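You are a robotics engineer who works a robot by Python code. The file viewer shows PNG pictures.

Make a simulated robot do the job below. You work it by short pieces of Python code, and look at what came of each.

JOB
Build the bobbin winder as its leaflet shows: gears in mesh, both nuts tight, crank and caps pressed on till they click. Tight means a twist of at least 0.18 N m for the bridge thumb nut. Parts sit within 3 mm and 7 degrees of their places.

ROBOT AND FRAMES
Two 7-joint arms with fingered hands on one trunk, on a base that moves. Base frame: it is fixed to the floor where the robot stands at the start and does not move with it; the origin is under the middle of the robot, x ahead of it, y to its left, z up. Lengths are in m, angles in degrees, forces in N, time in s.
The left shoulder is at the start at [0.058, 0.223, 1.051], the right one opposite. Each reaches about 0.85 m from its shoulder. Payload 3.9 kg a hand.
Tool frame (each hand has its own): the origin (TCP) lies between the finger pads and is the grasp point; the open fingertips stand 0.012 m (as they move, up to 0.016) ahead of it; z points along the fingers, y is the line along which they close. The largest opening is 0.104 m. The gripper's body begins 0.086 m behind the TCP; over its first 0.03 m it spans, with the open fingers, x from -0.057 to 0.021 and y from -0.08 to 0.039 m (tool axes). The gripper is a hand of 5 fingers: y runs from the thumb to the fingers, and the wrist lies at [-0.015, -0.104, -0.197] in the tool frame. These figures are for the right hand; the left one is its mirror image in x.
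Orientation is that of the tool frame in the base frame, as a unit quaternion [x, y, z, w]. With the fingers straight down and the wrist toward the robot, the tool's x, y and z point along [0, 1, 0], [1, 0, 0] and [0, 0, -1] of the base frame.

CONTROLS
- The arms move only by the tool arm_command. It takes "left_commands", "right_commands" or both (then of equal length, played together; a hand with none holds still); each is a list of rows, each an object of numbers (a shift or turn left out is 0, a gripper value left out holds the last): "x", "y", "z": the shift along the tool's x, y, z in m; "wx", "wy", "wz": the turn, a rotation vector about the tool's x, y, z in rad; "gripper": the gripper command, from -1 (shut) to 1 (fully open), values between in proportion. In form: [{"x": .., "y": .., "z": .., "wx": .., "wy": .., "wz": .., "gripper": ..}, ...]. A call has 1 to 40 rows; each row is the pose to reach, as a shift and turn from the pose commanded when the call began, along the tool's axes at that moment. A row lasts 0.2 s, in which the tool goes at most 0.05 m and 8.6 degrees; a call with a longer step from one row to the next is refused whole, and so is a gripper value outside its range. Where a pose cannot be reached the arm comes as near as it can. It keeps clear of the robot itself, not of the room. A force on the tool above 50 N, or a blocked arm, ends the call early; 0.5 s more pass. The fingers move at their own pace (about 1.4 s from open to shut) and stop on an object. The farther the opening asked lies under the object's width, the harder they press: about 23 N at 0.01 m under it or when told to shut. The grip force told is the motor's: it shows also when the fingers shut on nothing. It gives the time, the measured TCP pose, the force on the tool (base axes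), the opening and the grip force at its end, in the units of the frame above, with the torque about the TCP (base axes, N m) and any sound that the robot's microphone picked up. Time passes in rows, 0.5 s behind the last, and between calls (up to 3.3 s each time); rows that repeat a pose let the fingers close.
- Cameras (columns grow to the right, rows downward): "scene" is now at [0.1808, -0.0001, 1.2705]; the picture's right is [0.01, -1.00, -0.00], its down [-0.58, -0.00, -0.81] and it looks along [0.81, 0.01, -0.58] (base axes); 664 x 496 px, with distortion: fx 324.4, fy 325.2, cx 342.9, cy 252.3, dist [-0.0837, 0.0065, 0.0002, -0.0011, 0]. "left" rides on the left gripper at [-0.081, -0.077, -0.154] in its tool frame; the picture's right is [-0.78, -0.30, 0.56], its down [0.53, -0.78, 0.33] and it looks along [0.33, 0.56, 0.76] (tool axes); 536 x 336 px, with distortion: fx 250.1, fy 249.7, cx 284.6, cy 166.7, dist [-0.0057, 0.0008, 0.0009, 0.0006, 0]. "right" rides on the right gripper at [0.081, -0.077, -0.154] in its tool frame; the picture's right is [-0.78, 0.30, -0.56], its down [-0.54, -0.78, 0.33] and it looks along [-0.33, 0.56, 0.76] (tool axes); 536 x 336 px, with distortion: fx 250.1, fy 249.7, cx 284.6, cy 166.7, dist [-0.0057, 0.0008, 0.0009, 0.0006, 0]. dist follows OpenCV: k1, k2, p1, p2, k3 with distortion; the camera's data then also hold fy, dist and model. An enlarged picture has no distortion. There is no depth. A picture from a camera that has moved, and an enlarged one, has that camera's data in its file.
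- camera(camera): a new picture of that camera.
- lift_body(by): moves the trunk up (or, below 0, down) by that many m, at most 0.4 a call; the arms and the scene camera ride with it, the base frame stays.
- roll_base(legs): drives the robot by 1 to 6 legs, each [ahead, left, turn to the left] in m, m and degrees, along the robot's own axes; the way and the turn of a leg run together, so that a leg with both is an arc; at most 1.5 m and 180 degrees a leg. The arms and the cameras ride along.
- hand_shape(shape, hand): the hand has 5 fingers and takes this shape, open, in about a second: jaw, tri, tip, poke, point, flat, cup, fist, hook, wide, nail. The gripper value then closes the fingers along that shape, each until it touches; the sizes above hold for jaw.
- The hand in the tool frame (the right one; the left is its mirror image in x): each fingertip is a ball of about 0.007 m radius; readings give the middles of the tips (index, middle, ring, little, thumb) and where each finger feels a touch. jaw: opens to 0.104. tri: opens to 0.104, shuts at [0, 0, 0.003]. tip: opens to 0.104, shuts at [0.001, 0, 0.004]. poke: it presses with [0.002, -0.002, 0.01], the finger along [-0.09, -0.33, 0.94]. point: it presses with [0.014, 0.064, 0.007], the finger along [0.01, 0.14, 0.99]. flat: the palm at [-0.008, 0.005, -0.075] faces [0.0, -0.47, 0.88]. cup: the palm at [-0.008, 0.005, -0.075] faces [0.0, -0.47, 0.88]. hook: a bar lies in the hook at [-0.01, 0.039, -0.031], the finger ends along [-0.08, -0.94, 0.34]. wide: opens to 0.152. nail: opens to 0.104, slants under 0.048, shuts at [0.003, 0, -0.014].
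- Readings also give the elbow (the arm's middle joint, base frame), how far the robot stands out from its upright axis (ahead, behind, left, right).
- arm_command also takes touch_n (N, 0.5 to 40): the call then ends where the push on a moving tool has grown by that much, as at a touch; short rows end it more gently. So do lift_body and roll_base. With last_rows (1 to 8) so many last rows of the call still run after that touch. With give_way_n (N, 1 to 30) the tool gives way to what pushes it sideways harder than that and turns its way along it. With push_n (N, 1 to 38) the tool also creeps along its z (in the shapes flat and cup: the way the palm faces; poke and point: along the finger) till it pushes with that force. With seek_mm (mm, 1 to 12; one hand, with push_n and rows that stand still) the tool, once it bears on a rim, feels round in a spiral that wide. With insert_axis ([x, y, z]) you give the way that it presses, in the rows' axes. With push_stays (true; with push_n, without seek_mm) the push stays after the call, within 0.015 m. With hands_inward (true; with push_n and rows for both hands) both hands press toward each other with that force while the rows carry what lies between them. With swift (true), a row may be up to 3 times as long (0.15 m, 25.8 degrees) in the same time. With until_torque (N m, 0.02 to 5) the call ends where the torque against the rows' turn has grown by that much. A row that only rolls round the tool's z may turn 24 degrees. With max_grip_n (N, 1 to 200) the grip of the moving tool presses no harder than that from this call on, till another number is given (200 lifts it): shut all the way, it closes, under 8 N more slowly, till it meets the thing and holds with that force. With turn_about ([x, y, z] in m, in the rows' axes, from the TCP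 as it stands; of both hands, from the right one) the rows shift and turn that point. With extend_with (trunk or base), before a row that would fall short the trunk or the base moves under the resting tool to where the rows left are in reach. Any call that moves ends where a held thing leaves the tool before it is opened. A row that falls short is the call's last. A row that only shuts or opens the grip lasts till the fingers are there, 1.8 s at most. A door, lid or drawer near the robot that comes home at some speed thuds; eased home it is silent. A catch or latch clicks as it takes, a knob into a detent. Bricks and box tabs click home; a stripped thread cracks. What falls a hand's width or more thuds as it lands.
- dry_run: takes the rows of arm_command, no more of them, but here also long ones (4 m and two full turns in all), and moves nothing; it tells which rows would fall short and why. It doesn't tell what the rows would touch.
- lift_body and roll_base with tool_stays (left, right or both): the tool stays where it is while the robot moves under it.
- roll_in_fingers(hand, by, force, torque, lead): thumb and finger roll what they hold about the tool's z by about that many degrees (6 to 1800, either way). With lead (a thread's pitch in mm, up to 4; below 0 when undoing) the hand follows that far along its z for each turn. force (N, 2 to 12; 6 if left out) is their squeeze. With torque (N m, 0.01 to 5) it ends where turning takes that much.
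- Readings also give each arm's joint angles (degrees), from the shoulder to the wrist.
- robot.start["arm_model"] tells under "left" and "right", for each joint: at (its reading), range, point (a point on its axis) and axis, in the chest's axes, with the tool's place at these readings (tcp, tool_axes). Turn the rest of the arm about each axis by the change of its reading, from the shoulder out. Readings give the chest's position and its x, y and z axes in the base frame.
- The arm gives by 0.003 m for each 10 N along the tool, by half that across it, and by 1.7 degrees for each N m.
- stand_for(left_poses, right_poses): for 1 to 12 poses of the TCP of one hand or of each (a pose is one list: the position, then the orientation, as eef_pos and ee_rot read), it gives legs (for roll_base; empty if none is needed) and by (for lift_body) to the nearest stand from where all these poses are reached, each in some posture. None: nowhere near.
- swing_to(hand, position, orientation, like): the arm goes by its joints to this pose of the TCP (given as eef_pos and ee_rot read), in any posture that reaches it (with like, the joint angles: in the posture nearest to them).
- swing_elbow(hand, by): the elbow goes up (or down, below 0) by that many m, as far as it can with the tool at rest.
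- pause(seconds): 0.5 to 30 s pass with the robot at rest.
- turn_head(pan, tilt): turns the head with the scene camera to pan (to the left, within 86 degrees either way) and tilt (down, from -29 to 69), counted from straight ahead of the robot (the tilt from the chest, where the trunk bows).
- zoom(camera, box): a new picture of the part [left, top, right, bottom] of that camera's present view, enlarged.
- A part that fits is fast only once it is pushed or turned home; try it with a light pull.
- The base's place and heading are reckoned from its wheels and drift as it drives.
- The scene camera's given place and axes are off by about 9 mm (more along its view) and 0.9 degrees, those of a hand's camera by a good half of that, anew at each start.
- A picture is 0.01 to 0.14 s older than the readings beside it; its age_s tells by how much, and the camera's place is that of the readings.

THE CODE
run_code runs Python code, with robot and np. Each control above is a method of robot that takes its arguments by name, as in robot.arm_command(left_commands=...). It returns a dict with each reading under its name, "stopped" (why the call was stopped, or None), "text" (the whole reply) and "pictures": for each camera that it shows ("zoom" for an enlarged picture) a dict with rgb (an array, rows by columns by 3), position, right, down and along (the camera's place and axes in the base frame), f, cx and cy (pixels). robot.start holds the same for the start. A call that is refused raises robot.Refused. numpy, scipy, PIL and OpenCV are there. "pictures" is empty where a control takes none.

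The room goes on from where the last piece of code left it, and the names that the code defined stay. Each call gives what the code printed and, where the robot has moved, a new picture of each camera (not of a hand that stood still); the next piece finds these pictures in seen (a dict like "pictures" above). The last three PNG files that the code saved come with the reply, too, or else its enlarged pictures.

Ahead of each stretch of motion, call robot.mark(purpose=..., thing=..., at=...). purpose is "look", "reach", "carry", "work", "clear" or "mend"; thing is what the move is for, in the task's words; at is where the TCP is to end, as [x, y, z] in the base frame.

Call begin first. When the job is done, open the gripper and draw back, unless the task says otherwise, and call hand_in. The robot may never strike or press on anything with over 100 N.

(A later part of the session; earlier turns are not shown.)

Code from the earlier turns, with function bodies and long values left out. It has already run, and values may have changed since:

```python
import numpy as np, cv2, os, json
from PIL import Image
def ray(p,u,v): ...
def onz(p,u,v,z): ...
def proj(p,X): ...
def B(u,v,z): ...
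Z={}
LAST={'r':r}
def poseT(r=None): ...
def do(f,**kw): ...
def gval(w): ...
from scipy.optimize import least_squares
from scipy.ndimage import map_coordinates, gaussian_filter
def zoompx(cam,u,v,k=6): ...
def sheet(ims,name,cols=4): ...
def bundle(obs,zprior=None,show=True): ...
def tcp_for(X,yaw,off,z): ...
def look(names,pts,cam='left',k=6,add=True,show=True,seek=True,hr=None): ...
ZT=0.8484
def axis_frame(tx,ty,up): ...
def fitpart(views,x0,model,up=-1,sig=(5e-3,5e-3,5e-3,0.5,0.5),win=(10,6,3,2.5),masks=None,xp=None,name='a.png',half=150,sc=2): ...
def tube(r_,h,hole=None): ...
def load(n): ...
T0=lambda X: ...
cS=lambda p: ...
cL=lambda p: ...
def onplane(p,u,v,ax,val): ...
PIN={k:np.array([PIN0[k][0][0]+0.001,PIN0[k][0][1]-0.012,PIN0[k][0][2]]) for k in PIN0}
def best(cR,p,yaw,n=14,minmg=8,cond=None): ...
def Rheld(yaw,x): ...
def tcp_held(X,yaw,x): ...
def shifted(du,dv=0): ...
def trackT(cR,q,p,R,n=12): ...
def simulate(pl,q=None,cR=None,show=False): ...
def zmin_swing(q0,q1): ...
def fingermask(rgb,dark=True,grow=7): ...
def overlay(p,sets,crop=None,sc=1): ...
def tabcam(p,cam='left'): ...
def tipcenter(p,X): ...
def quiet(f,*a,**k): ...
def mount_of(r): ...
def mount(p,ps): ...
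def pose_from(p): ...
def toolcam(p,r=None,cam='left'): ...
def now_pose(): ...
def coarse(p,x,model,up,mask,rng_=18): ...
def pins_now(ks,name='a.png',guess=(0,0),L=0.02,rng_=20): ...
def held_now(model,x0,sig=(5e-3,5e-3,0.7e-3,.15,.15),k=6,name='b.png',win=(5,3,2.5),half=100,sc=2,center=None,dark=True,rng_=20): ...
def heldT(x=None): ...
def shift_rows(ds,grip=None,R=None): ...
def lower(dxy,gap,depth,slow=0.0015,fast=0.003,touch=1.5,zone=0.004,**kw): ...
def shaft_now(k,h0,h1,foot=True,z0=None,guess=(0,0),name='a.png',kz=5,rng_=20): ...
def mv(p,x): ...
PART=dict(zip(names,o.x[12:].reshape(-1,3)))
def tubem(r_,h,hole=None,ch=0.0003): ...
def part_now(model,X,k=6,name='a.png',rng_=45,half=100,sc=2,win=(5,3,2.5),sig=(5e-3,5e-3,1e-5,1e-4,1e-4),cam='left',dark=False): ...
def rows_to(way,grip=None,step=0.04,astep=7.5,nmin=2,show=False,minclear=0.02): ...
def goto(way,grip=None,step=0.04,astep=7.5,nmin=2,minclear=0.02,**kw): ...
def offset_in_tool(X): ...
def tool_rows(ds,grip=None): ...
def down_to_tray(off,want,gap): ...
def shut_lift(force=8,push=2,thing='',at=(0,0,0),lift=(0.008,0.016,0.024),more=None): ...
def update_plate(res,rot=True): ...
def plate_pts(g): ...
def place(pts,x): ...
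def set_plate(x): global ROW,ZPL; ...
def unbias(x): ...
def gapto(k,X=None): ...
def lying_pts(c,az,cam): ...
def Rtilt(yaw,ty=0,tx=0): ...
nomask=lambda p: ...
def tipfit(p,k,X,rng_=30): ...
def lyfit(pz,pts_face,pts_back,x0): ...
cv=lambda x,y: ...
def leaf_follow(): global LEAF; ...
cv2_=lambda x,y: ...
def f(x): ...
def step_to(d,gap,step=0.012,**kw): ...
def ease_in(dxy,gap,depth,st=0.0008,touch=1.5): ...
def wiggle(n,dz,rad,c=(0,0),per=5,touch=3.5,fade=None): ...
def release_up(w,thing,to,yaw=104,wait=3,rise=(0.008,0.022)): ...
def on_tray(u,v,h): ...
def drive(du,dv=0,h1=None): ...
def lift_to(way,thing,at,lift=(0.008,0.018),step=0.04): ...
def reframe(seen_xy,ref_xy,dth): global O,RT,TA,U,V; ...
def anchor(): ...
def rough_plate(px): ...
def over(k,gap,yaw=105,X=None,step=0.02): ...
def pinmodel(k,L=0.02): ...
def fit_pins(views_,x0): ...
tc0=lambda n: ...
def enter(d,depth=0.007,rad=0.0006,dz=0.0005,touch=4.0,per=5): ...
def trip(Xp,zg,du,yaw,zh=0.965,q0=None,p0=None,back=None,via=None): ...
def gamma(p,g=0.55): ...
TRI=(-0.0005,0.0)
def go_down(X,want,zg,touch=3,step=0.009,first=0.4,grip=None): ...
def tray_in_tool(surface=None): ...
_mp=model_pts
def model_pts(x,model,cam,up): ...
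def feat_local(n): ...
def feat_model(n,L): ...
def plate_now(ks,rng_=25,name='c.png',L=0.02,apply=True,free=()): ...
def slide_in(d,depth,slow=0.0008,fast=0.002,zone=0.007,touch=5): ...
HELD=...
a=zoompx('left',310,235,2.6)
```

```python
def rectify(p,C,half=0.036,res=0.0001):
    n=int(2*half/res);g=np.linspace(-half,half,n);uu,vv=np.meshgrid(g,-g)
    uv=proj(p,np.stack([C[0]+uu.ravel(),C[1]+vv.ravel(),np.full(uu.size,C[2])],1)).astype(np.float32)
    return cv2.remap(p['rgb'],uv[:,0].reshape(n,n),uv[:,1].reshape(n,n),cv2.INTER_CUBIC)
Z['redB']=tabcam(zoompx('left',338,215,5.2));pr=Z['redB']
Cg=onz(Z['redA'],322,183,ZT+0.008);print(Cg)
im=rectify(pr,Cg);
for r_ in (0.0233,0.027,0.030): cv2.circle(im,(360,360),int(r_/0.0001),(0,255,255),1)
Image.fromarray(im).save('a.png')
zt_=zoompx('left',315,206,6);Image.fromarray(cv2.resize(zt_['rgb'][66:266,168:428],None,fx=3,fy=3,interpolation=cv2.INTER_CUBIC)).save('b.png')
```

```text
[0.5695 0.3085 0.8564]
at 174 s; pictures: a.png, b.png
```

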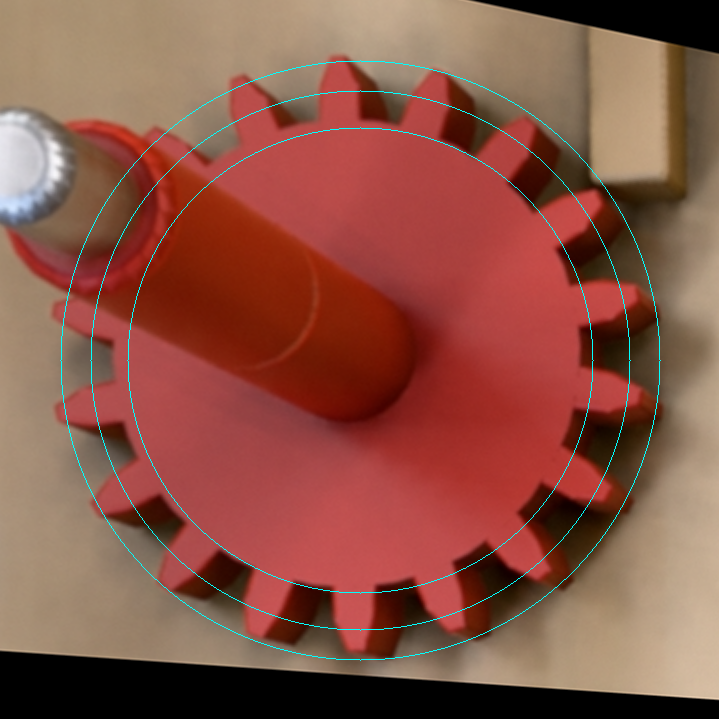

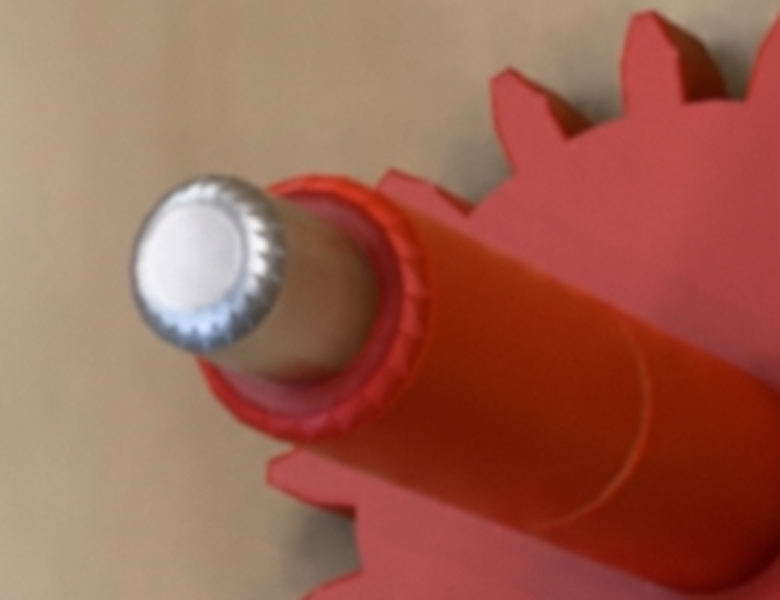

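```python
def model_pts(x,model,cam,up):
    P=[];Q=[];rest=[m for m in model if m[0] in 'cs']
    if rest: a,b=_mp(x,rest,cam,up);P.append(a);Q.append(b)
    e1,e2,ax=axis_frame(x[3],x[4],up);sp=x[5] if len(x)>5 else 0
    F=np.stack([e1*np.cos(sp)+e2*np.sin(sp),-e1*np.sin(sp)+e2*np.cos(sp),ax],1)
    for m in model:
        if m[0]=='l':
            a,b=np.array(m[1],float),np.array(m[2],float);n=m[3] if len(m)>3 else 14;L_=a+(b-a)*np.linspace(0,1,n)[:,None]
            P.append(x[:3]+L_@F.T);Q.append(x[:3]+(L_+(b-a)/np.linalg.norm(b-a)*1e-4)@F.T)
        if m[0]=='p':
            P.append(x[:3]+m[1]@F.T);Q.append(x[:3]+(m[1]+m[2]*1e-4)@F.T)
    return np.vstack(P),np.vstack(Q)
def gear_outline(N,h):
    rp=1.5e-3*N;rr=rp-0.00375;rt=rp+0.003;P=[];D=[]
    for i in range(N):
        a=2*np.pi*i/N;R_=np.array([[np.cos(a),-np.sin(a),0],[np.sin(a),np.cos(a),0],[0,0,1]]);loc=[]
        w0=0.00205 if N>12 else 0.0018
        for sg in(1,-1):
            A,Bq,Cq=np.array([rr,sg*w0,h]),np.array([rp-0.0004,sg*0.00195,h]),np.array([rt,sg*0.00065,h])
            loc+=[(A+(Bq-A)*s,Bq-A) for s in(0.35,0.75)]+[(Bq+(Cq-Bq)*s,Cq-Bq) for s in(0.3,0.7)]
        loc.append((np.array([rt,0,h]),np.array([0,1.,0])))
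        for s in((0.42,0.58) if N>12 else (0.5,)):
            b=2*np.pi/N*s;loc.append((np.array([rr*np.cos(b),rr*np.sin(b),h]),np.array([-np.sin(b),np.cos(b),0])))
        for p_,d_ in loc: P.append(R_@p_);D.append(R_@d_/np.linalg.norm(d_))
    return ('p',np.array(P),np.array(D))
def fitpart(views,x0,model,up=-1,sig=(5e-3,5e-3,5e-3,0.5,0.5),win=(10,6,3,2.5),masks=None,xp=None,name='a.png',half=150,sc=2):
    x=np.array(x0,float);xp=np.array(x0 if xp is None else xp,float);sig=np.r_[sig,[0.3]*(len(x)-len(sig))]
    ims=[np.stack([gaussian_filter(p['rgb'][:,:,i].astype(float),1.0) for i in range(3)],2) for p in views]
    masks=masks or [fingermask(p['rgb']) for p in views]
    for w in win:
        D=[]
        for p,im,mk in zip(views,ims,masks):
            P3,Q3=model_pts(x,model,p['position'],up);P=proj(p,P3);t=proj(p,Q3)-P;N=np.stack([t[:,1],-t[:,0]],1);N/=np.linalg.norm(N,axis=1)[:,None]
            s=np.arange(-w,w+.01,0.25);Q=P[:,None]+N[:,None]*s[None,:,None]
            I=np.stack([map_coordinates(im[:,:,i],[Q[...,1],Q[...,0]],order=1,mode='nearest') for i in range(3)],2)
            g=np.linalg.norm(np.gradient(I,axis=1),axis=2)*np.exp(-0.5*(s/(1.2*w))**2);j=g.argmax(1);E=P+N*s[j][:,None]
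            inb=(P[:,0]>2)&(P[:,1]>2)&(P[:,0]<im.shape[1]-3)&(P[:,1]<im.shape[0]-3)
            ok=inb&(j>0)&(j<len(s)-1)&(g.max(1)>0.5)&(map_coordinates(mk.astype(float),[P[:,1],P[:,0]],order=0,mode='nearest')<0.5)
            D.append((p,E,N,ok))
        def res(x):
            return np.concatenate([((proj(p,model_pts(x,model,p['position'],up)[0])-E)*N).sum(1)[ok] for p,E,N,ok in D])
        wgt=np.ones(len(res(x)))
        for it in range(4):
            o=least_squares(lambda x:np.r_[res(x)*wgt/2.0,(x-xp)/sig],x,x_scale=[1e-3]*3+[0.1]*(len(x)-3));x=o.x;e=res(x);wgt=1/np.sqrt(1+(e/max(0.8,w/4))**2)
    sd=np.sqrt(np.diag(np.linalg.inv(o.jac.T@o.jac)))
    print('fit',(x[:3]*1e3).round(1),'tilt/spin',np.degrees(x[3:]).round(1),'sd',(sd[:3]*1e3).round(1),np.degrees(sd[3:]).round(1),'med px',np.median(np.abs(e)).round(2),len(e))
    if name:
        out=[]
        for p,E,N,ok in D:
            P3=model_pts(x,model,p['position'],up)[0];uv=proj(p,P3);ctr=P3[np.argmin(np.linalg.norm(uv-(uv.min(0)+uv.max(0))/2,axis=1))] if half else None
            out.append(overlay(p,[P3[ok],P3[~ok]],crop=(P3.mean(0),half) if half else None,sc=sc))
        sheet(out,name)
    return x
def score(p,x,model,up,mask):
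    if 'grad' not in p:
        im=np.sqrt(np.stack([gaussian_filter(p['rgb'][:,:,i].astype(float),1.5) for i in range(3)],2)+8);p['grad']=np.gradient(im,axis=(0,1))
    gy,gx=p['grad'];P3,Q3=model_pts(x,model,p['position'],up);P=proj(p,P3);t=proj(p,Q3)-P;N=np.stack([t[:,1],-t[:,0]],1);N/=np.linalg.norm(N,axis=1)[:,None]
    H,W=mask.shape;xi=np.clip(np.round(P[:,0]).astype(int),0,W-1);yi=np.clip(np.round(P[:,1]).astype(int),0,H-1)
    gn=np.linalg.norm(gx[yi,xi]*N[:,:1]+gy[yi,xi]*N[:,1:],axis=1);gt=np.linalg.norm(-gx[yi,xi]*N[:,1:]+gy[yi,xi]*N[:,:1],axis=1)
    return (np.minimum(np.maximum(gn-gt,0),0.35)*(~mask[yi,xi])).sum()
def coarse6(p,x,model,up,mask,period,rng_=12,n=10):
    c=[coarse(p,np.r_[x[:5],x[5]+period*(i/n-0.5)],model,up,mask,rng_) for i in range(n)];return max(c,key=lambda y:score(p,y,model,up,mask))
def red_model(top=0.0735,sh=0.0635): return [gear_outline(18,0.008),('s',0.012,sh-0.003,0.0065),('c',top-0.0015,0.004,'all'),('c',sh-0.0008,0.0065,'far')]
mk=fingermask(pr['rgb'],False);g18=[gear_outline(18,0.008)]
xg=coarse6(pr,np.array([Cg[0]-0.0012,Cg[1]+0.0006,ZT,0,0,0]),g18,1,mk,np.radians(20))
xg=fitpart([pr],xg,g18,up=1,sig=(5e-3,5e-3,3e-3,1e-4,1e-4),win=(4,2.5),masks=[mk],half=None,name='a.png')
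def height_at(p,X,u,v):
    o_,r_=ray(p,u,v);t=((X-o_)[:2]@r_[:2])/(r_[:2]@r_[:2]);Y=o_+r_*t;return Y[2]-X[2],(Y-X)[:2]*1e3
pt=tabcam(zt_);print('stub top',height_at(pt,xg[:3],168+190/3,66+257/3),'shoulder',height_at(pt,xg[:3],168+313/3,66+308/3))
```

```text
fit [568.7 308.9 849.7] tilt/spin [ 0.  -0.  -8.3] sd [0.2 0.1 0.6] [0.  0.  0.1] med px 0.21 190
stub top (np.float64(0.07137855644149027), array([-0.1338, -0.2333])) shoulder (np.float64(0.05834594343489574), array([-0.0618, -0.1075]))
at 174 s; pictures: a.png
```

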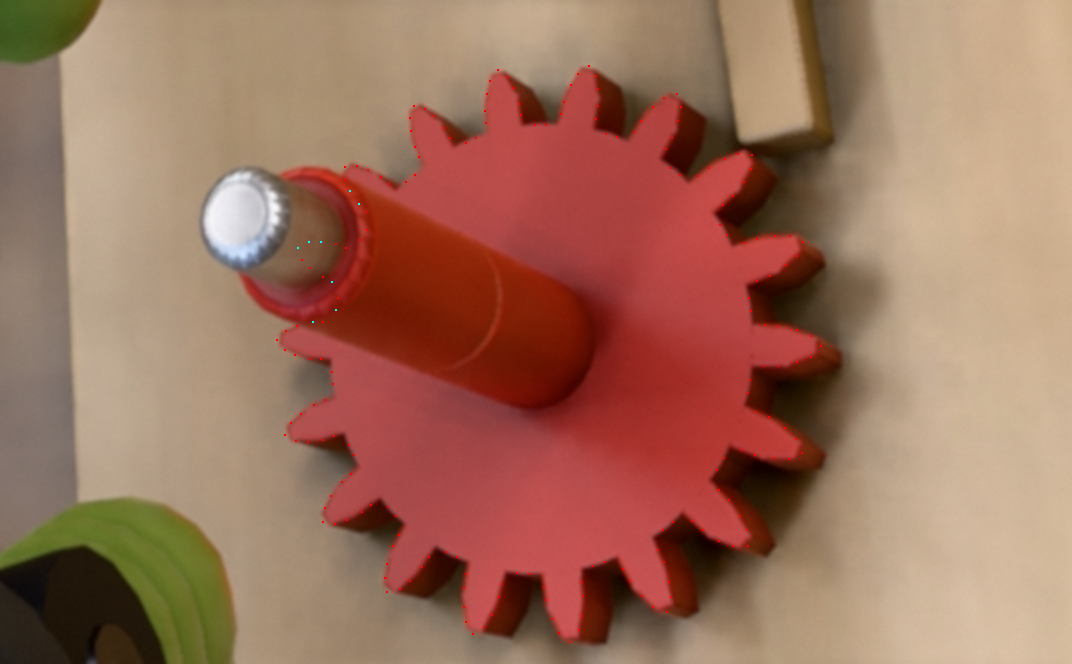

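```python
M_RED=[gear_outline(18,0.008),('s',0.012,0.055,0.0065),('c',0.0700,0.004,'all'),('c',0.058,0.0065,'far')]
X=np.array([*onz(pr,*proj(pr,xg[:3]+[0,0,0.008])[0],ZT+0.008)[:2],ZT])
r=go_down(X,TRI,0.900,touch=None)
ZS=[];zt=tray_in_tool();print(ZS,zt)
def spin_in_tool(sp_world):
    R=now_pose()[1];d=R.T@np.array([np.cos(sp_world),np.sin(sp_world),0]);return np.arctan2(d[1],d[0])
def spin_world(x=None):
    x=HELD if x is None else x;R=now_pose()[1];d=R@np.array([np.cos(x[5]),np.sin(x[5]),0]);return np.arctan2(d[1],d[0])
def held6(model,x0,period=None,k=4,sig=(5e-3,5e-3,1e-4,.1,.1,.3),name='b.png',rng_=14,win=(4,2.5),dark=True):
    v=toolcam(robot.camera(camera='left')['pictures']['left']);x0=np.array(x0,float);uv=proj(v,model_pts(x0,model,v['position'],-1)[0]);u,w=(uv.min(0)+uv.max(0))/2
    p=toolcam(zoompx('left',u,w,k));mk=fingermask(p['rgb'],dark);LAST['held']=p
    x0=coarse6(p,x0,model,-1,mk,period,rng_) if period else coarse(p,x0,model,-1,mk,rng_)
    return fitpart([p],x0,model,sig=sig,win=win,half=None,sc=2,name=name,masks=[mk])
HELD=held6(M_RED,[TRI[0],TRI[1],zt,0,0,spin_in_tool(xg[5])],sig=(5e-3,5e-3,2e-3,.1,.1,.3))
```

```text
stop None | t 176.0 | p [0.5685 0.3081 0.8994] yaw 110.1 tiltvec [0. 0.] | F [-0.3  0.5  0.1] Tq [0.026 0.015 0.02 ] | w 0.0342 gf 0.0
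   q [41.9, 115.8, -101.4, 119.4, 30.4, -52.2, 138.6] elbow [0.439 0.164 1.352] clear 0.052 chest [ 0.627 -0.331  1.263]
   extra {"left joints allow a turn about the tool's z of": [360.0, -90.0]}
[0.8994, np.float64(0.8991236693270052)] 0.05086183466350258
fit [-0.3 -1.3 48.3] tilt/spin [   0.2   -0.  -151.7] sd [0.2 0.2 0.4] [0.1 0.1 0.1] med px 0.65 350
at 176 s; pictures: scene, left, b.png
```

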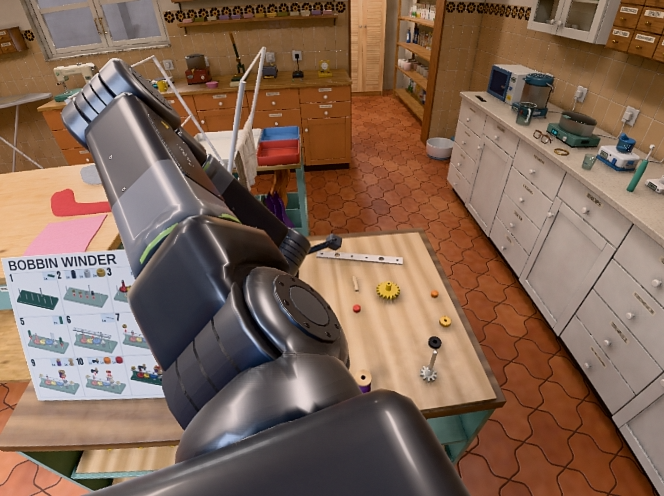

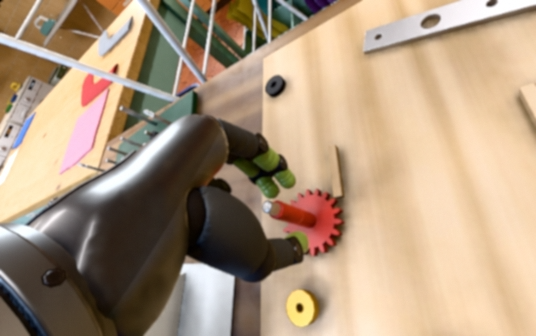

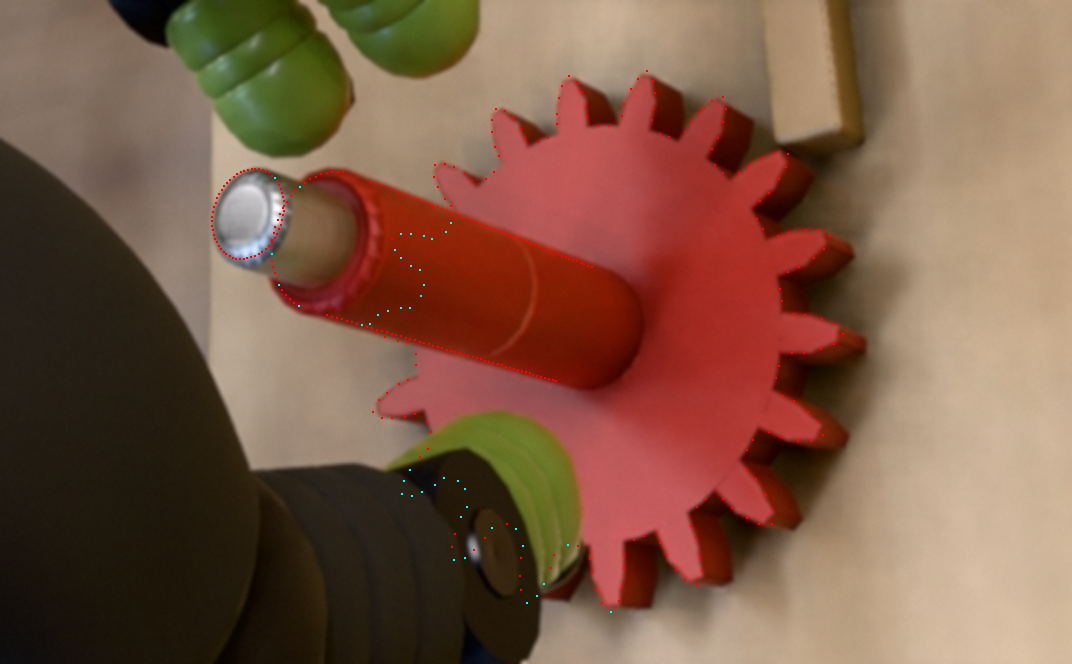

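```python
p=LAST['held'];mk=fingermask(p['rgb'],True)
xa=fitpart([p],HELD,[gear_outline(18,0.008)],sig=(5e-3,5e-3,3e-3,1e-3,1e-3,.3),win=(4,2.5),masks=[mk],name=None,xp=np.r_[HELD[:3],0,0,HELD[5]])
def tune(p,x,make,p0,steps,up=-1,mk=None):
    mk=nomask(p) if mk is None else mk;p0=list(p0)
    def sc(q):
        im=p.get('im')
        if im is None: im=p['im']=np.stack([gaussian_filter(p['rgb'][:,:,i].astype(float),1.0) for i in range(3)],2)
        P3,Q3=model_pts(x,make(*q),p['position'],up);P=proj(p,P3);t=proj(p,Q3)-P;N=np.stack([t[:,1],-t[:,0]],1);N/=np.linalg.norm(N,axis=1)[:,None]
        f=lambda Q:np.stack([map_coordinates(im[:,:,i],[Q[:,1],Q[:,0]],order=1,mode='nearest') for i in range(3)],1)
        ok=map_coordinates(mk.astype(float),[P[:,1],P[:,0]],order=0,mode='nearest')<0.5
        return np.mean(np.minimum(np.linalg.norm(f(P+0.7*N)-f(P-0.7*N),axis=1),30)[ok])
    import itertools
    c=[(sc(q),q) for q in itertools.product(*[[a+s*i for i in range(-5,6)] if s else [a] for a,s in zip(p0,steps)])];return np.array(max(c)[1])
xa0=np.r_[xa[:3],0,0]
print(tune(p,xa0,lambda r_:[('s',0.012,0.055,r_)],[0.0067],[0.0001],mk=mk))
print(tune(p,xa0,lambda h,r_:[('c',h,r_,'all')],[0.070,0.0043],[0.0003,0.0001],mk=mk))
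print(tune(p,xa0,lambda h,r_:[('c',h,r_,'far')],[0.058,0.0066],[0.0003,0.0001],mk=mk))
```

```text
fit [ 0.  -0.9 49.2] tilt/spin [  -0.    -0.  -151.7] sd [0.3 0.2 0.6] [0.1 0.1 0.1] med px 0.25 164
[0.0069]
[0.0706 0.0038]
[0.0577 0.0071]
at 176 s; pictures: none, as the robot has not moved
```

```python
M_RED=[gear_outline(18,0.008),('s',0.012,0.055,0.00695),('c',0.0578,0.007,'far')]
HELD=held6(M_RED,[xa[0],xa[1],0.0497,0,0,xa[5]],name=None);BIAS=HELD[3:5].copy()
def unbias(x): return np.r_[x[:3],x[3:5]-BIAS]
r=do('arm_command',left_commands=[{'gripper':-1}]*2,max_grip_n=14)
r=lift_to([((0.565,0.325,0.965),109),((0.527,0.458,0.995),105)],'red gear',(0.1765,0.461,0.913))
HELD=held6(M_RED,HELD,name='a.png',period=np.radians(10))
r=drive(0.18-poseT()[0][0],0.0,15.8)
```

```text
fit [ 0.1 -0.8 49.7] tilt/spin [   0.3   -0.4 -151.7] sd [0.1 0.1 0.1] [0.2 0.2 0.1] med px 0.26 297
stop None | t 178.2 | p [0.5684 0.308  0.8995] yaw 110.1 tiltvec [0. 0.] | F [-0.1 -0.3 -0.6] Tq [-0.001  0.022 -0.02 ] | w 0.0058 gf 9.4
   q [41.9, 115.8, -101.3, 119.4, 30.4, -52.3, 138.6] elbow [0.439 0.164 1.352] clear 0.052 chest [ 0.627 -0.331  1.263]
   extra {'left_mean force': [-0.02, 0.16, 0.16], 'left_touch': [[-0.0033, 0.0018, 0.0028], [0.0064, 0.0062, 0.0039], None, None, [-0.0001, -0.0069, 0.0023]], 'right_mean force': [-0.12, 0.01, -0.14], "left joints allow a turn about the tool's z of": [360.0, -90.0]}
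   plan [ 31. 122. -86.  92.  69. -30.  92.] 0.056 8.5
stop None | t 180.7 | p [0.5264 0.4586 0.9933] yaw 105.0 tiltvec [ 0.15 -0.06] | F [ 0.   0.4 -1.4] Tq [ 0.014 -0.004  0.01 ] | w 0.0063 gf 9.9
   q [29.4, 121.6, -86.2, 91.3, 69.5, -28.1, 92.6] elbow [0.452 0.151 1.401] clear 0.109 chest [ 0.627 -0.331  1.263]
   extra {'left_touch': [[-0.0034, 0.0031, 0.0036], [0.0054, 0.006, 0.0048], None, None, [0.0012, -0.0062, 0.0028]], "left joints allow a turn about the tool's z of": [20.0, -120.0]}
fit [-0.5 -2.9 49.7] tilt/spin [   1.9   -1.2 -157.6] sd [0.1 0.1 0.1] [0.2 0.2 0.1] med px 0.34 230
stop None | t 183.8 | p [0.1849 0.4605 0.9934] yaw 104.3 tiltvec [0. 0.] | F [-0.3  0.6 -0.2] Tq [ 0.004  0.014 -0.01 ] | w 0.0069 gf 11.1
   q [29.4, 121.6, -86.1, 91.4, 69.3, -28.2, 92.8] elbow [0.111 0.158 1.401] clear 0.099 chest [ 0.277 -0.328  1.263]
   extra {'left_touch': [[-0.0044, 0.0023, 0.0027], [0.0061, 0.006, 0.0037], None, None, [0.0012, -0.0061, 0.0025]]}
   base [ 0.3111 -0.3196 15.3174] min clear 0.096
at 184 s; pictures: scene, right, left, a.png
```

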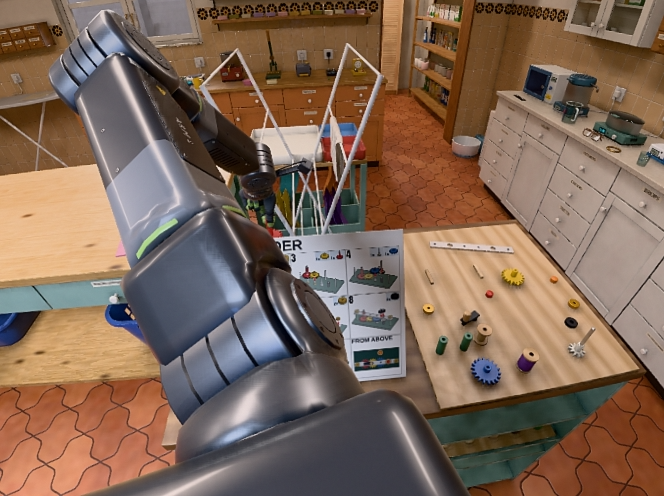

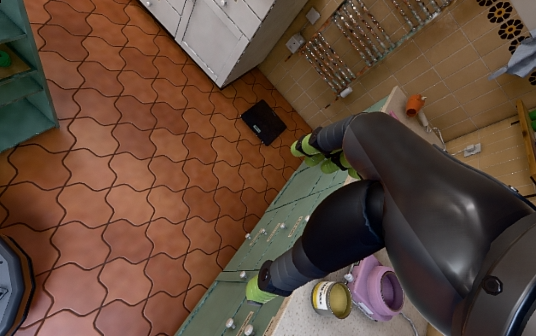

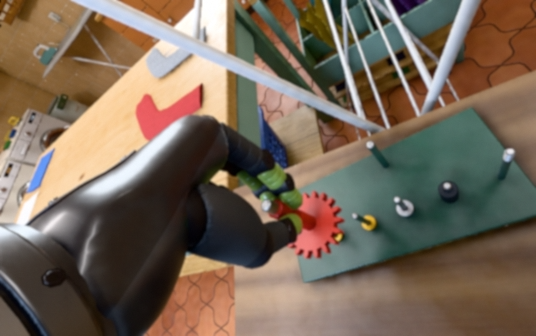

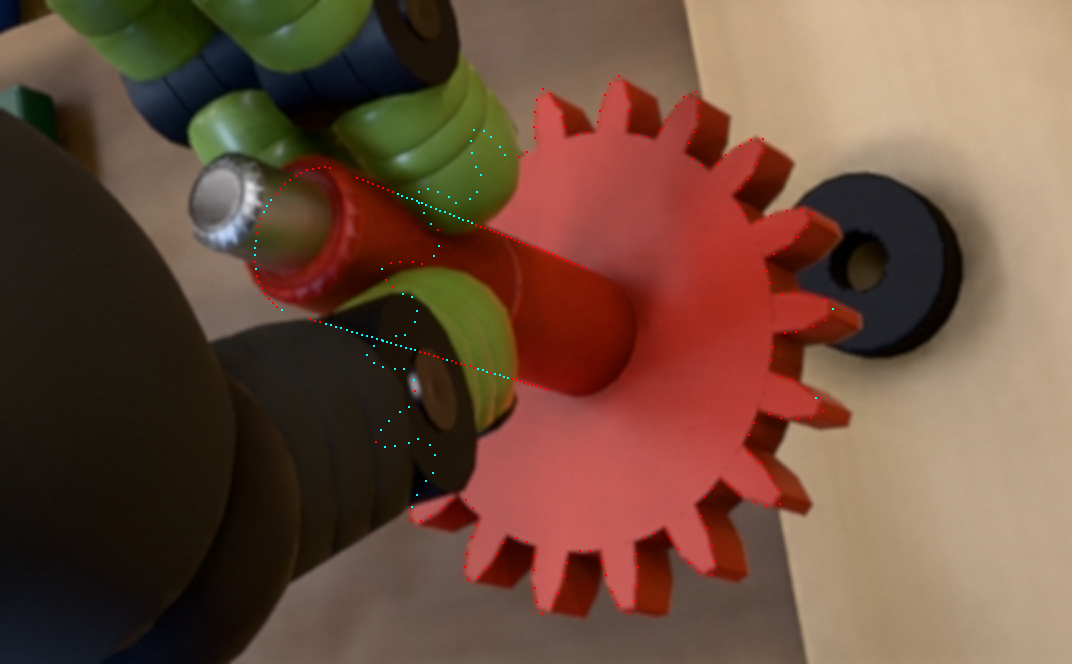

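```python
rough_plate({3:(355,216),4:(396,200),5:(447,186),6:(510,152),7:(369,145)})
plate_now([3,4,5,6,7],L=0.007);anchor()
M_RED=[gear_outline(18,0.008),('s',0.012,0.055,0.00695),('c',0.0578,0.007,'far'),('c',0.0705,0.004,'far')]
def tiltsearch(p,x,model,mk,span=3,n=7):
    c=[np.r_[x[:3],x[3]+a,x[4]+b,x[5:]] for a in np.radians(np.linspace(-span,span,2*n+1)) for b in np.radians(np.linspace(-span,span,2*n+1))]
    return max(c,key=lambda y:score(p,y,model,-1,mk))
def held6(model,x0,period=None,k=4,sig=(5e-3,5e-3,1e-4,.1,.1,.3),name='b.png',rng_=14,win=(4,2.5),dark=True,tilt=3):
    v=toolcam(robot.camera(camera='left')['pictures']['left']);x0=np.array(x0,float);uv=proj(v,model_pts(x0,model,v['position'],-1)[0]);u,w=(uv.min(0)+uv.max(0))/2
    p=toolcam(zoompx('left',u,w,k));mk=fingermask(p['rgb'],dark);LAST['held']=p
    x0=coarse6(p,x0,model[:1],-1,mk,period,rng_) if period else coarse(p,x0,model[:1],-1,mk,rng_)
    if tilt: x0=tiltsearch(p,x0,model,mk,tilt)
    return fitpart([p],x0,model,sig=sig,win=win,half=None,sc=2,name=name,masks=[mk])
HELD=held6(M_RED,HELD,period=np.radians(10));d=gapto(2)
```

```text
rough [0.2335 0.4694] 7.395512070754979
   plate [0.2337 0.4698 0.9101] row 7.14 tilt [ 0.05 -0.  ] moved [0.3 0.4 0.2] resid [-0.4 -0.4  0.5  0.1  0.2  0.4 -0.3 -0.3  0.1  0.2  0.3 -0.5  0.3 -0. ] 
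   reframed: base [ 0.3119 -0.3212 14.9814] tcp [0.1903 0.4597 0.9934]
fit [ 1.1 -2.8 49.7] tilt/spin [   2.1    0.2 -159.4] sd [0.1 0.1 0.1] [0.1 0.1 0.1] med px 0.33 253
   pin - part (mm) [-13.76   2.49 -49.99] lean [0.2 1.9]
at 184 s; pictures: c.png, b.png
```

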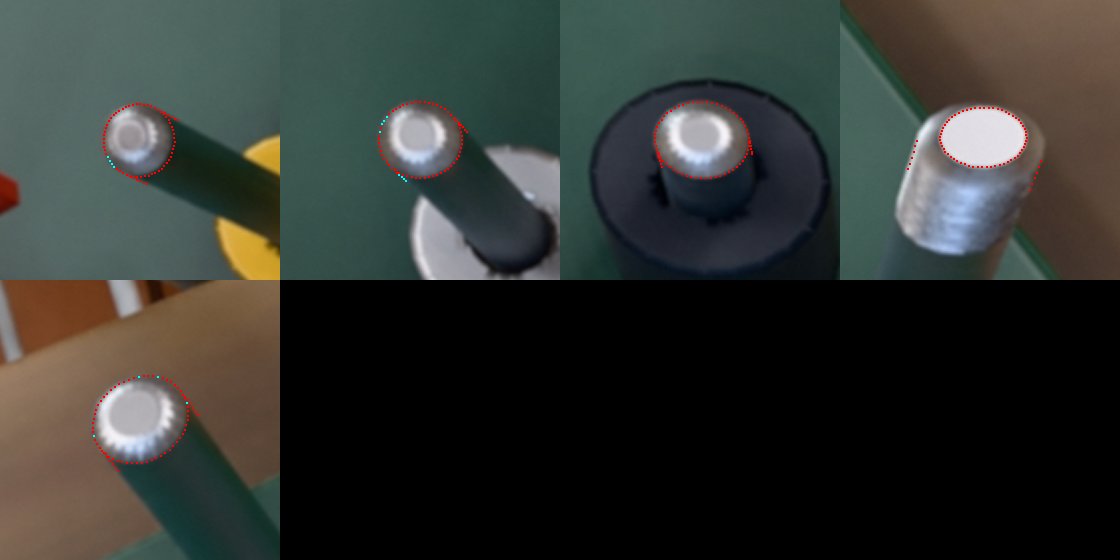

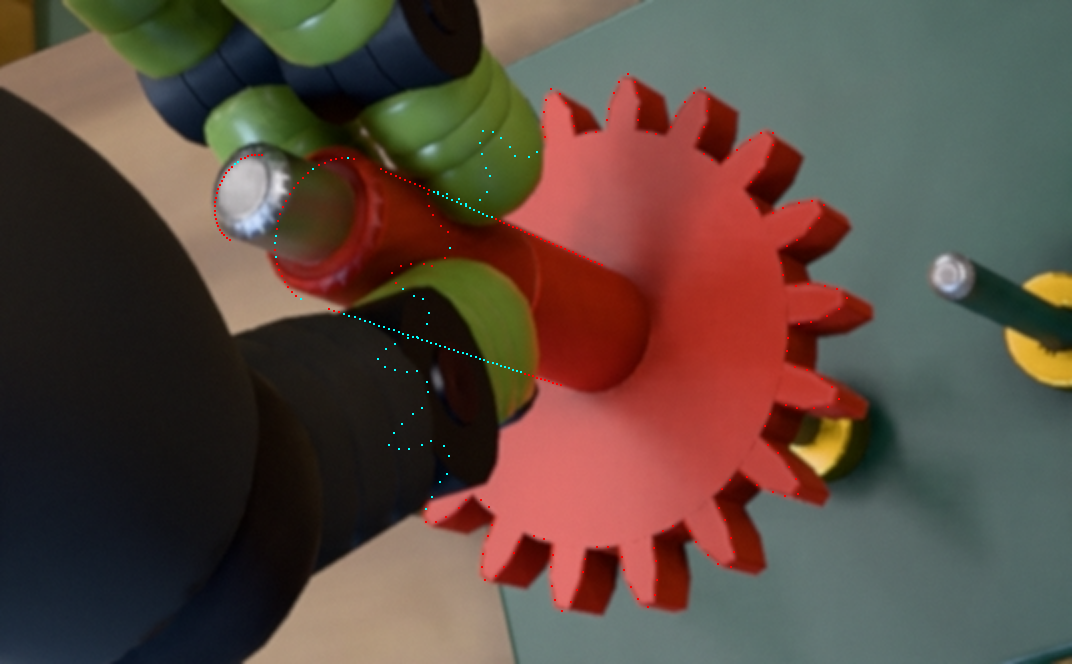

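```python
import inspect
import types
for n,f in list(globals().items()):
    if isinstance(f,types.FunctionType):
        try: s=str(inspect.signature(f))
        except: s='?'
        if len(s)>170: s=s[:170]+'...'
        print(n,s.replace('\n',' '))
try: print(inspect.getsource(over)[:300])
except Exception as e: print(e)
p=robot.camera(camera='left')
from PIL import Image
Image.fromarray(p['pictures']['left']['rgb']).resize((1072,672)).save('now.png')
```

```text
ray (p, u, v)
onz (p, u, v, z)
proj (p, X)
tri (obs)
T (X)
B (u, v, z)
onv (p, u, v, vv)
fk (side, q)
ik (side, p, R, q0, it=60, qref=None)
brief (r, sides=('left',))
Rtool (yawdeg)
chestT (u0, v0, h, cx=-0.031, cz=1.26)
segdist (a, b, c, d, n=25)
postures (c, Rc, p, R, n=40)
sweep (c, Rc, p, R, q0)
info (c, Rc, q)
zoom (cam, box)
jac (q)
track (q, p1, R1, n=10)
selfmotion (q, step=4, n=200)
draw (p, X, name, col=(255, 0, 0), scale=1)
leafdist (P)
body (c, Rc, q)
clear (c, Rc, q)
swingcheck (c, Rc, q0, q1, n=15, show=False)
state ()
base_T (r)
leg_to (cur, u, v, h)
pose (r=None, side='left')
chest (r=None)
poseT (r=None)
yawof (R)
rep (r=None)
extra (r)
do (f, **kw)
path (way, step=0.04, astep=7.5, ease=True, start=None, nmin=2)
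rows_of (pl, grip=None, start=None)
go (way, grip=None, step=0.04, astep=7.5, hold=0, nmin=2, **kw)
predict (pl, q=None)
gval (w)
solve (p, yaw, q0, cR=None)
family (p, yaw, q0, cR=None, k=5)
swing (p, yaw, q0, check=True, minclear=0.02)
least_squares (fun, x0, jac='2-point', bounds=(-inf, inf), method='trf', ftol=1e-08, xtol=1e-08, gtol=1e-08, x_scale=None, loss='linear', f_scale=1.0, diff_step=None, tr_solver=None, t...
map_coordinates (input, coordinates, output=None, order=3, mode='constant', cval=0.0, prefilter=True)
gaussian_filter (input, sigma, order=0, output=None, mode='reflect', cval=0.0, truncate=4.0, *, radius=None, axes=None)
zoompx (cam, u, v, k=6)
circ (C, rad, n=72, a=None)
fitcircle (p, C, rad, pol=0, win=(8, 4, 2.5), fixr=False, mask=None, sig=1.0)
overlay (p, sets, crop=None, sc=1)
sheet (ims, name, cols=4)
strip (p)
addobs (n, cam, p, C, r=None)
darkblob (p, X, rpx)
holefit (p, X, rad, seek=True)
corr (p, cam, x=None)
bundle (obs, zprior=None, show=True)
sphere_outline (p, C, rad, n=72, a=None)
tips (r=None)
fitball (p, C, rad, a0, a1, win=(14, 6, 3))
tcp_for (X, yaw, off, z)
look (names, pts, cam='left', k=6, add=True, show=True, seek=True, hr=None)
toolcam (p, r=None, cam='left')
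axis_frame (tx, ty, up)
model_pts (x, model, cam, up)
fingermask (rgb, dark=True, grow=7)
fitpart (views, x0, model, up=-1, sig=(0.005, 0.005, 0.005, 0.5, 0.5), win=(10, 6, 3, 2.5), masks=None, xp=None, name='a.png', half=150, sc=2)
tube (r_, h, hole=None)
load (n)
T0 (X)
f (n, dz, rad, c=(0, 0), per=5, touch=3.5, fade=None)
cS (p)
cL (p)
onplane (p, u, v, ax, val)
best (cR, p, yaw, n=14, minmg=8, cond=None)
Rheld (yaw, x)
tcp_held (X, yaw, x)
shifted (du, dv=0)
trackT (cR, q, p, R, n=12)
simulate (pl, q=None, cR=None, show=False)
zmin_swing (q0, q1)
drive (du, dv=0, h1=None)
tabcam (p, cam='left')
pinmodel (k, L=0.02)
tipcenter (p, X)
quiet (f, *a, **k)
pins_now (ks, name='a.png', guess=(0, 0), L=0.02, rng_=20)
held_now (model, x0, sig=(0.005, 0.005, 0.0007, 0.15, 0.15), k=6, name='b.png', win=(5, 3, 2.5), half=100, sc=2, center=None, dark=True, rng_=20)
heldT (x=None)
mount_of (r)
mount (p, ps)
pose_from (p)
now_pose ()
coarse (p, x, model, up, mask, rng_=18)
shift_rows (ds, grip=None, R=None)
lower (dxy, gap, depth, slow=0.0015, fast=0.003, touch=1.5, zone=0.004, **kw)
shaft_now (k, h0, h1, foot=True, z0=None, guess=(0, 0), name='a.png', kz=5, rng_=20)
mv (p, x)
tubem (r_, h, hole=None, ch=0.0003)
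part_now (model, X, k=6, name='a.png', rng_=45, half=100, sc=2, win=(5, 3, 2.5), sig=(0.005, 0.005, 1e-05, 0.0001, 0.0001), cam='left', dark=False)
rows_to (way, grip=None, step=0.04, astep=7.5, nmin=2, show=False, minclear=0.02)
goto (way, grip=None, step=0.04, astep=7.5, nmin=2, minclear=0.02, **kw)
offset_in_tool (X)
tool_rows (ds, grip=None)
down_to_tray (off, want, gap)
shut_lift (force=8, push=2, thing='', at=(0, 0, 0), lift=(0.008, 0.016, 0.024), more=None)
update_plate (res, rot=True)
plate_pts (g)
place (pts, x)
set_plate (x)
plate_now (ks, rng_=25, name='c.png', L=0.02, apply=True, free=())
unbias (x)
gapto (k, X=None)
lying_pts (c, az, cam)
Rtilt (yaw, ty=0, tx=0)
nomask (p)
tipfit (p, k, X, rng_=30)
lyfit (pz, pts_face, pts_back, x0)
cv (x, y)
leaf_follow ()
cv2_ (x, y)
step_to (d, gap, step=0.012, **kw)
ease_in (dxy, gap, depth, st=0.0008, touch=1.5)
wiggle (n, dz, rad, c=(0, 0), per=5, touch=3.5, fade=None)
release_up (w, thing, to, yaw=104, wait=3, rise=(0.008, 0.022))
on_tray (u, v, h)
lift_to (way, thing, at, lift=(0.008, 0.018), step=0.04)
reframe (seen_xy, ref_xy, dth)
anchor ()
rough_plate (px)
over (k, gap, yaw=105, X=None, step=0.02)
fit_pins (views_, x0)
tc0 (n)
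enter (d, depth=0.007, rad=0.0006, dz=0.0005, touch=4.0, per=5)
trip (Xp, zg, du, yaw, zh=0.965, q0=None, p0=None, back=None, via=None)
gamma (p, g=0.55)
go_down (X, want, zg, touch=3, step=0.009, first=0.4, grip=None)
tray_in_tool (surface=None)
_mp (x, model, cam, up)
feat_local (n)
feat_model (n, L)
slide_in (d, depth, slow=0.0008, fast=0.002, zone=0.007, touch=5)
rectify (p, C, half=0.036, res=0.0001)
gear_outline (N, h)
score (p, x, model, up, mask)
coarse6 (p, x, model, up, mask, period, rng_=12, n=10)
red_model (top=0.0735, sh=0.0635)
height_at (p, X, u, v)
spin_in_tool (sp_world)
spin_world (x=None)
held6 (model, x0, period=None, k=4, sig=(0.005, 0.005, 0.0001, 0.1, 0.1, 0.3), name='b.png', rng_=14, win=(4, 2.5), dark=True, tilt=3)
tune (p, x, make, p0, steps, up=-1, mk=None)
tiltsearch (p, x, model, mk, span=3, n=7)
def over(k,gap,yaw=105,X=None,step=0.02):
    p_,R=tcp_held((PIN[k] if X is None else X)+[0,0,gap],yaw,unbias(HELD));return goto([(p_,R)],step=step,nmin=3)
at 184 s; pictures: now.png
```

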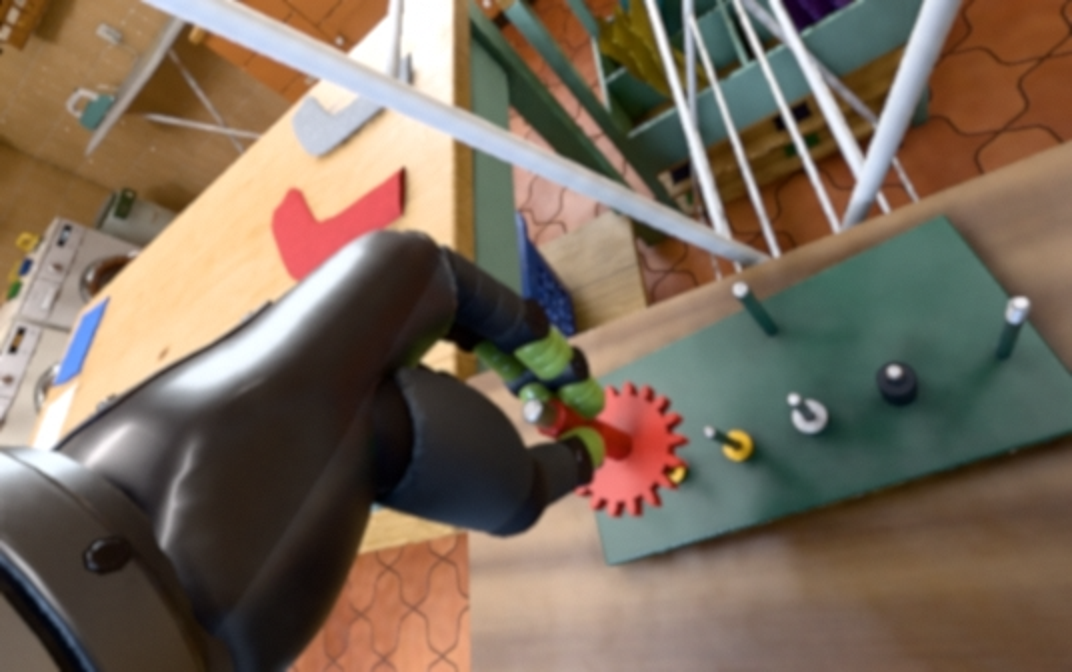

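```python
robot.mark(purpose='carry',thing='red gear',at=list(B(PIN[2][0],PIN[2][1],0.913)))
r=over(2,0.008)
plate_now([3,4,5,6,7],L=0.007)
HELD=held6(M_RED,HELD,period=2*np.pi/18*0.4)
d=gapto(2)
```

```text
plan: rows 5 q [ 34. 117. -94.  90.  55. -27. 107.] clear 0.069 max dq 4.1
stop None | t 186.0 | p [0.1777 0.4604 0.9516] yaw 104.8 tiltvec [0.15 1.79] | F [ 0.9 -0.4 -0.9] Tq [-0.004 -0.014  0.02 ] | w 0.0069 gf 11.5
   q [34.3, 117.3, -94.2, 90.0, 55.0, -26.4, 106.4] elbow [0.108 0.167 1.372] clear 0.069 chest [ 0.279 -0.329  1.263]
   extra {'left_touch': [[-0.0043, 0.0026, 0.0033], [0.0076, 0.0055, 0.0035], None, None, [0.0014, -0.0065, 0.0022]], "left joints allow a turn about the tool's z of": [110.0, -120.0]}
6 out
   plate [0.2393 0.4676 0.9105] row 6.76 tilt [ 0.01 -0.02] moved [ 0.1 -1.1  0.3] resid [ 0.2 -0.3  0.1 -0.1 -0.   0.2 -0.2  0.1  0.7 -0.1  0.1 -0.1] 
fit [ 1.1 -2.8 49.7] tilt/spin [   2.2    0.2 -159.6] sd [0.1 0.1 0.1] [0.1 0.1 0.1] med px 0.3 248
   pin - part (mm) [-0.36  1.02 -7.87] lean [-0.   0.3]
at 186 s; pictures: scene, left, c.png, b.png
```

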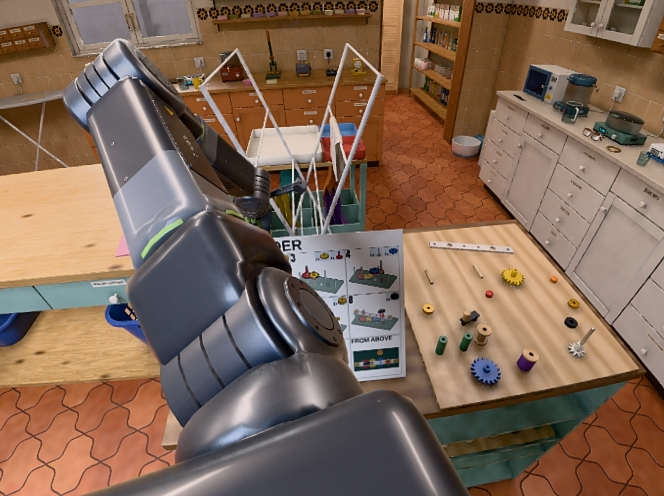

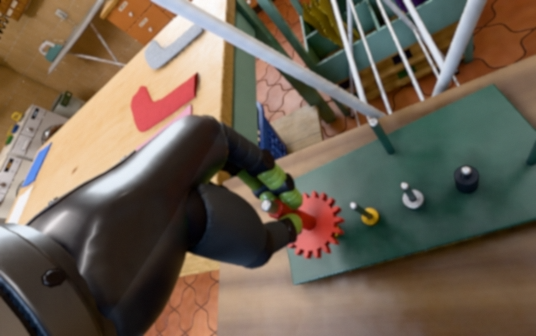

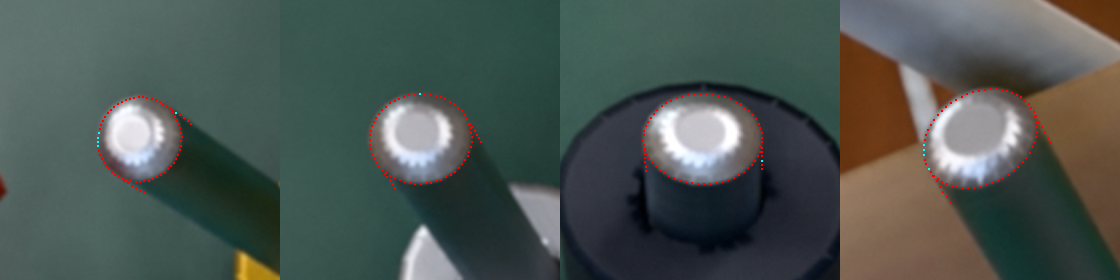

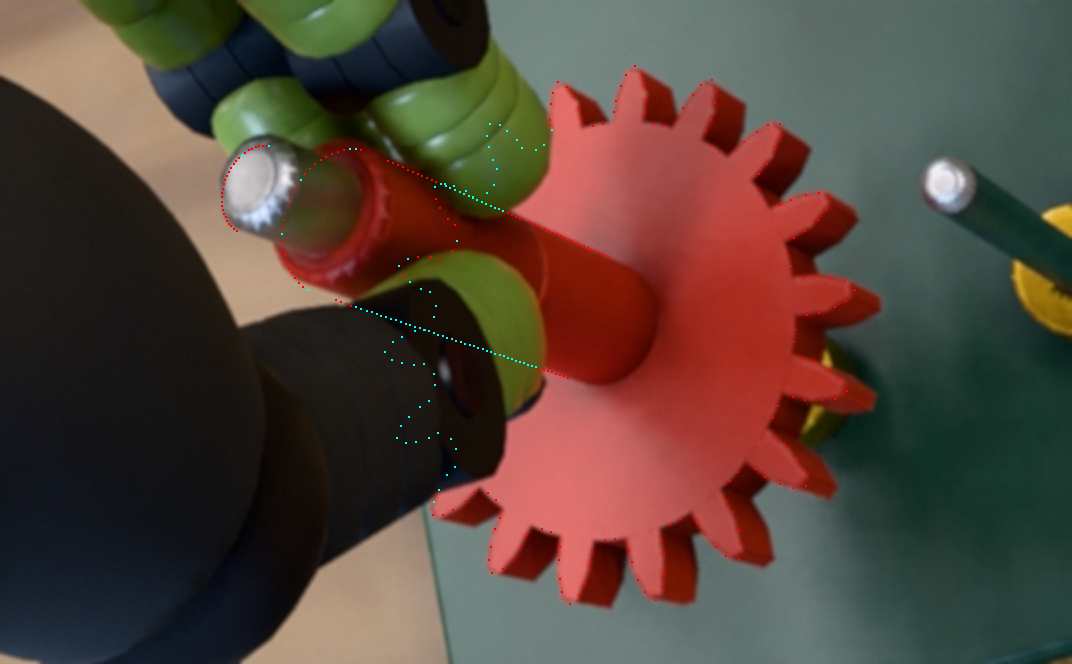

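```python
r=step_to(d,0.002)
plate_now([3,4,5,7],L=0.007)
HELD=held6(M_RED,HELD,period=None,tilt=1,name=None)
d=gapto(2)
```

```text
stop None | t 186.6 | p [0.177  0.4621 0.9449] yaw 104.8 tiltvec [0.19 1.68] | F [-0.6  0.  -0.4] Tq [-0.004 -0.014  0.   ] | w 0.0069 gf 11.0
   q [34.6, 116.4, -94.9, 89.1, 54.4, -26.1, 107.0] elbow [0.111 0.171 1.368] clear 0.068 chest [ 0.279 -0.329  1.263]
   extra {'left_touch': [[-0.0044, 0.0029, 0.0033], [0.0079, 0.0058, 0.0049], None, None, [0.0006, -0.006, 0.0025]], "left joints allow a turn about the tool's z of": [110.0, -110.0]}
   plate [0.2392 0.4681 0.9099] row 6.89 tilt [ 0.01 -0.01] moved [-0.   0.5 -0.5] resid [ 0.1 -0.5  0.1  0.   0.2  0.3 -0.5  0.1  0.1  0.2  0.1 -0. ] 
fit [ 1.3 -2.9 49.7] tilt/spin [   2.4    0.3 -159.1] sd [0.1 0.1 0.1] [0.1 0.1 0.1] med px 0.33 247
   pin - part (mm) [-0.37 -0.52 -1.84] lean [-0.1  0.6]
at 187 s; pictures: scene, left, c.png
```

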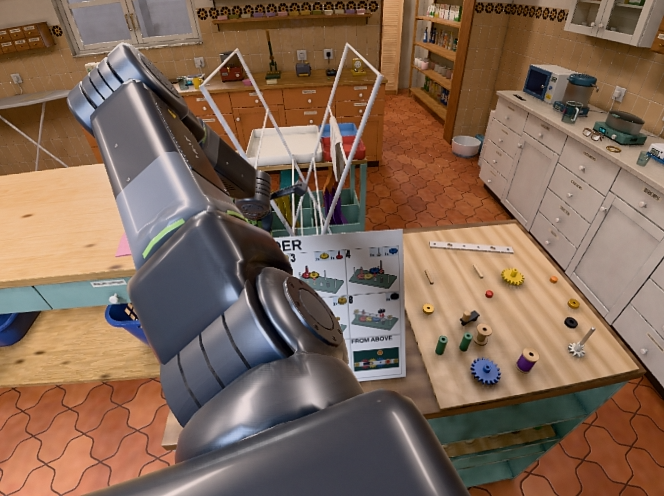

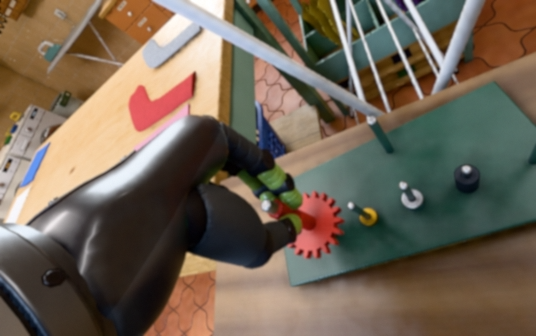

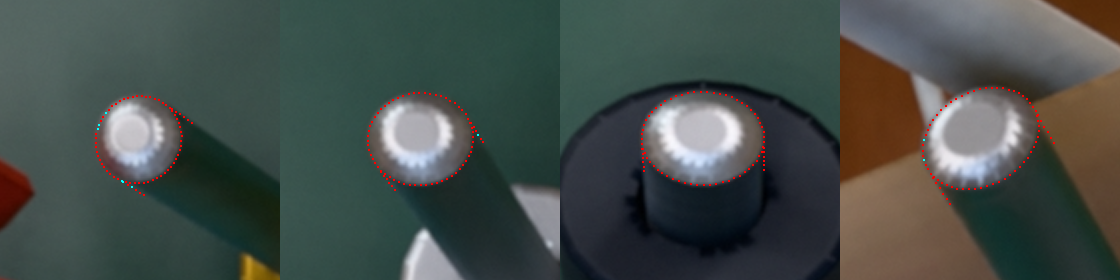

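```python
r=slide_in(d,0.030)
plate_now([3,4,5,7],L=0.007,name=None)
HELD=held6(M_RED,HELD,period=None,tilt=3,rng_=25)
d=gapto(2)
```

```text
stop None | t 191.4 | p [0.1759 0.4611 0.9145] yaw 104.9 tiltvec [0.19 1.68] | F [-1.1 -0.6 -0.3] Tq [-0.01   0.018 -0.01 ] | w 0.0053 gf 11.7
   q [37.7, 112.4, -99.7, 86.8, 48.2, -25.8, 113.1] elbow [0.118 0.177 1.348] clear 0.052 chest [ 0.278 -0.329  1.263]
   extra {'left_touch': [[-0.0038, 0.0034, 0.0045], [0.007, 0.0059, 0.0043], None, None, [0.0014, -0.006, 0.0019]], "left joints allow a turn about the tool's z of": [90.0, -110.0]}
   plate [0.2402 0.4682 0.9102] row 6.96 tilt [ 0.01 -0.01] moved [1.  0.  0.3] resid [-0.1 -0.4  0.2  0.3 -0.  -0.1 -0.   0.2  0.4  0.1  0.1 -0.1] 
fit [ 1.6 -2.3 49.7] tilt/spin [   1.7    1.2 -159.3] sd [0.1 0.1 0.1] [0.1 0.1 0.1] med px 0.35 224
   pin - part (mm) [ 0.34 -0.23 29.6 ] lean [1.  0.1]
at 191 s; pictures: scene, left, b.png
```

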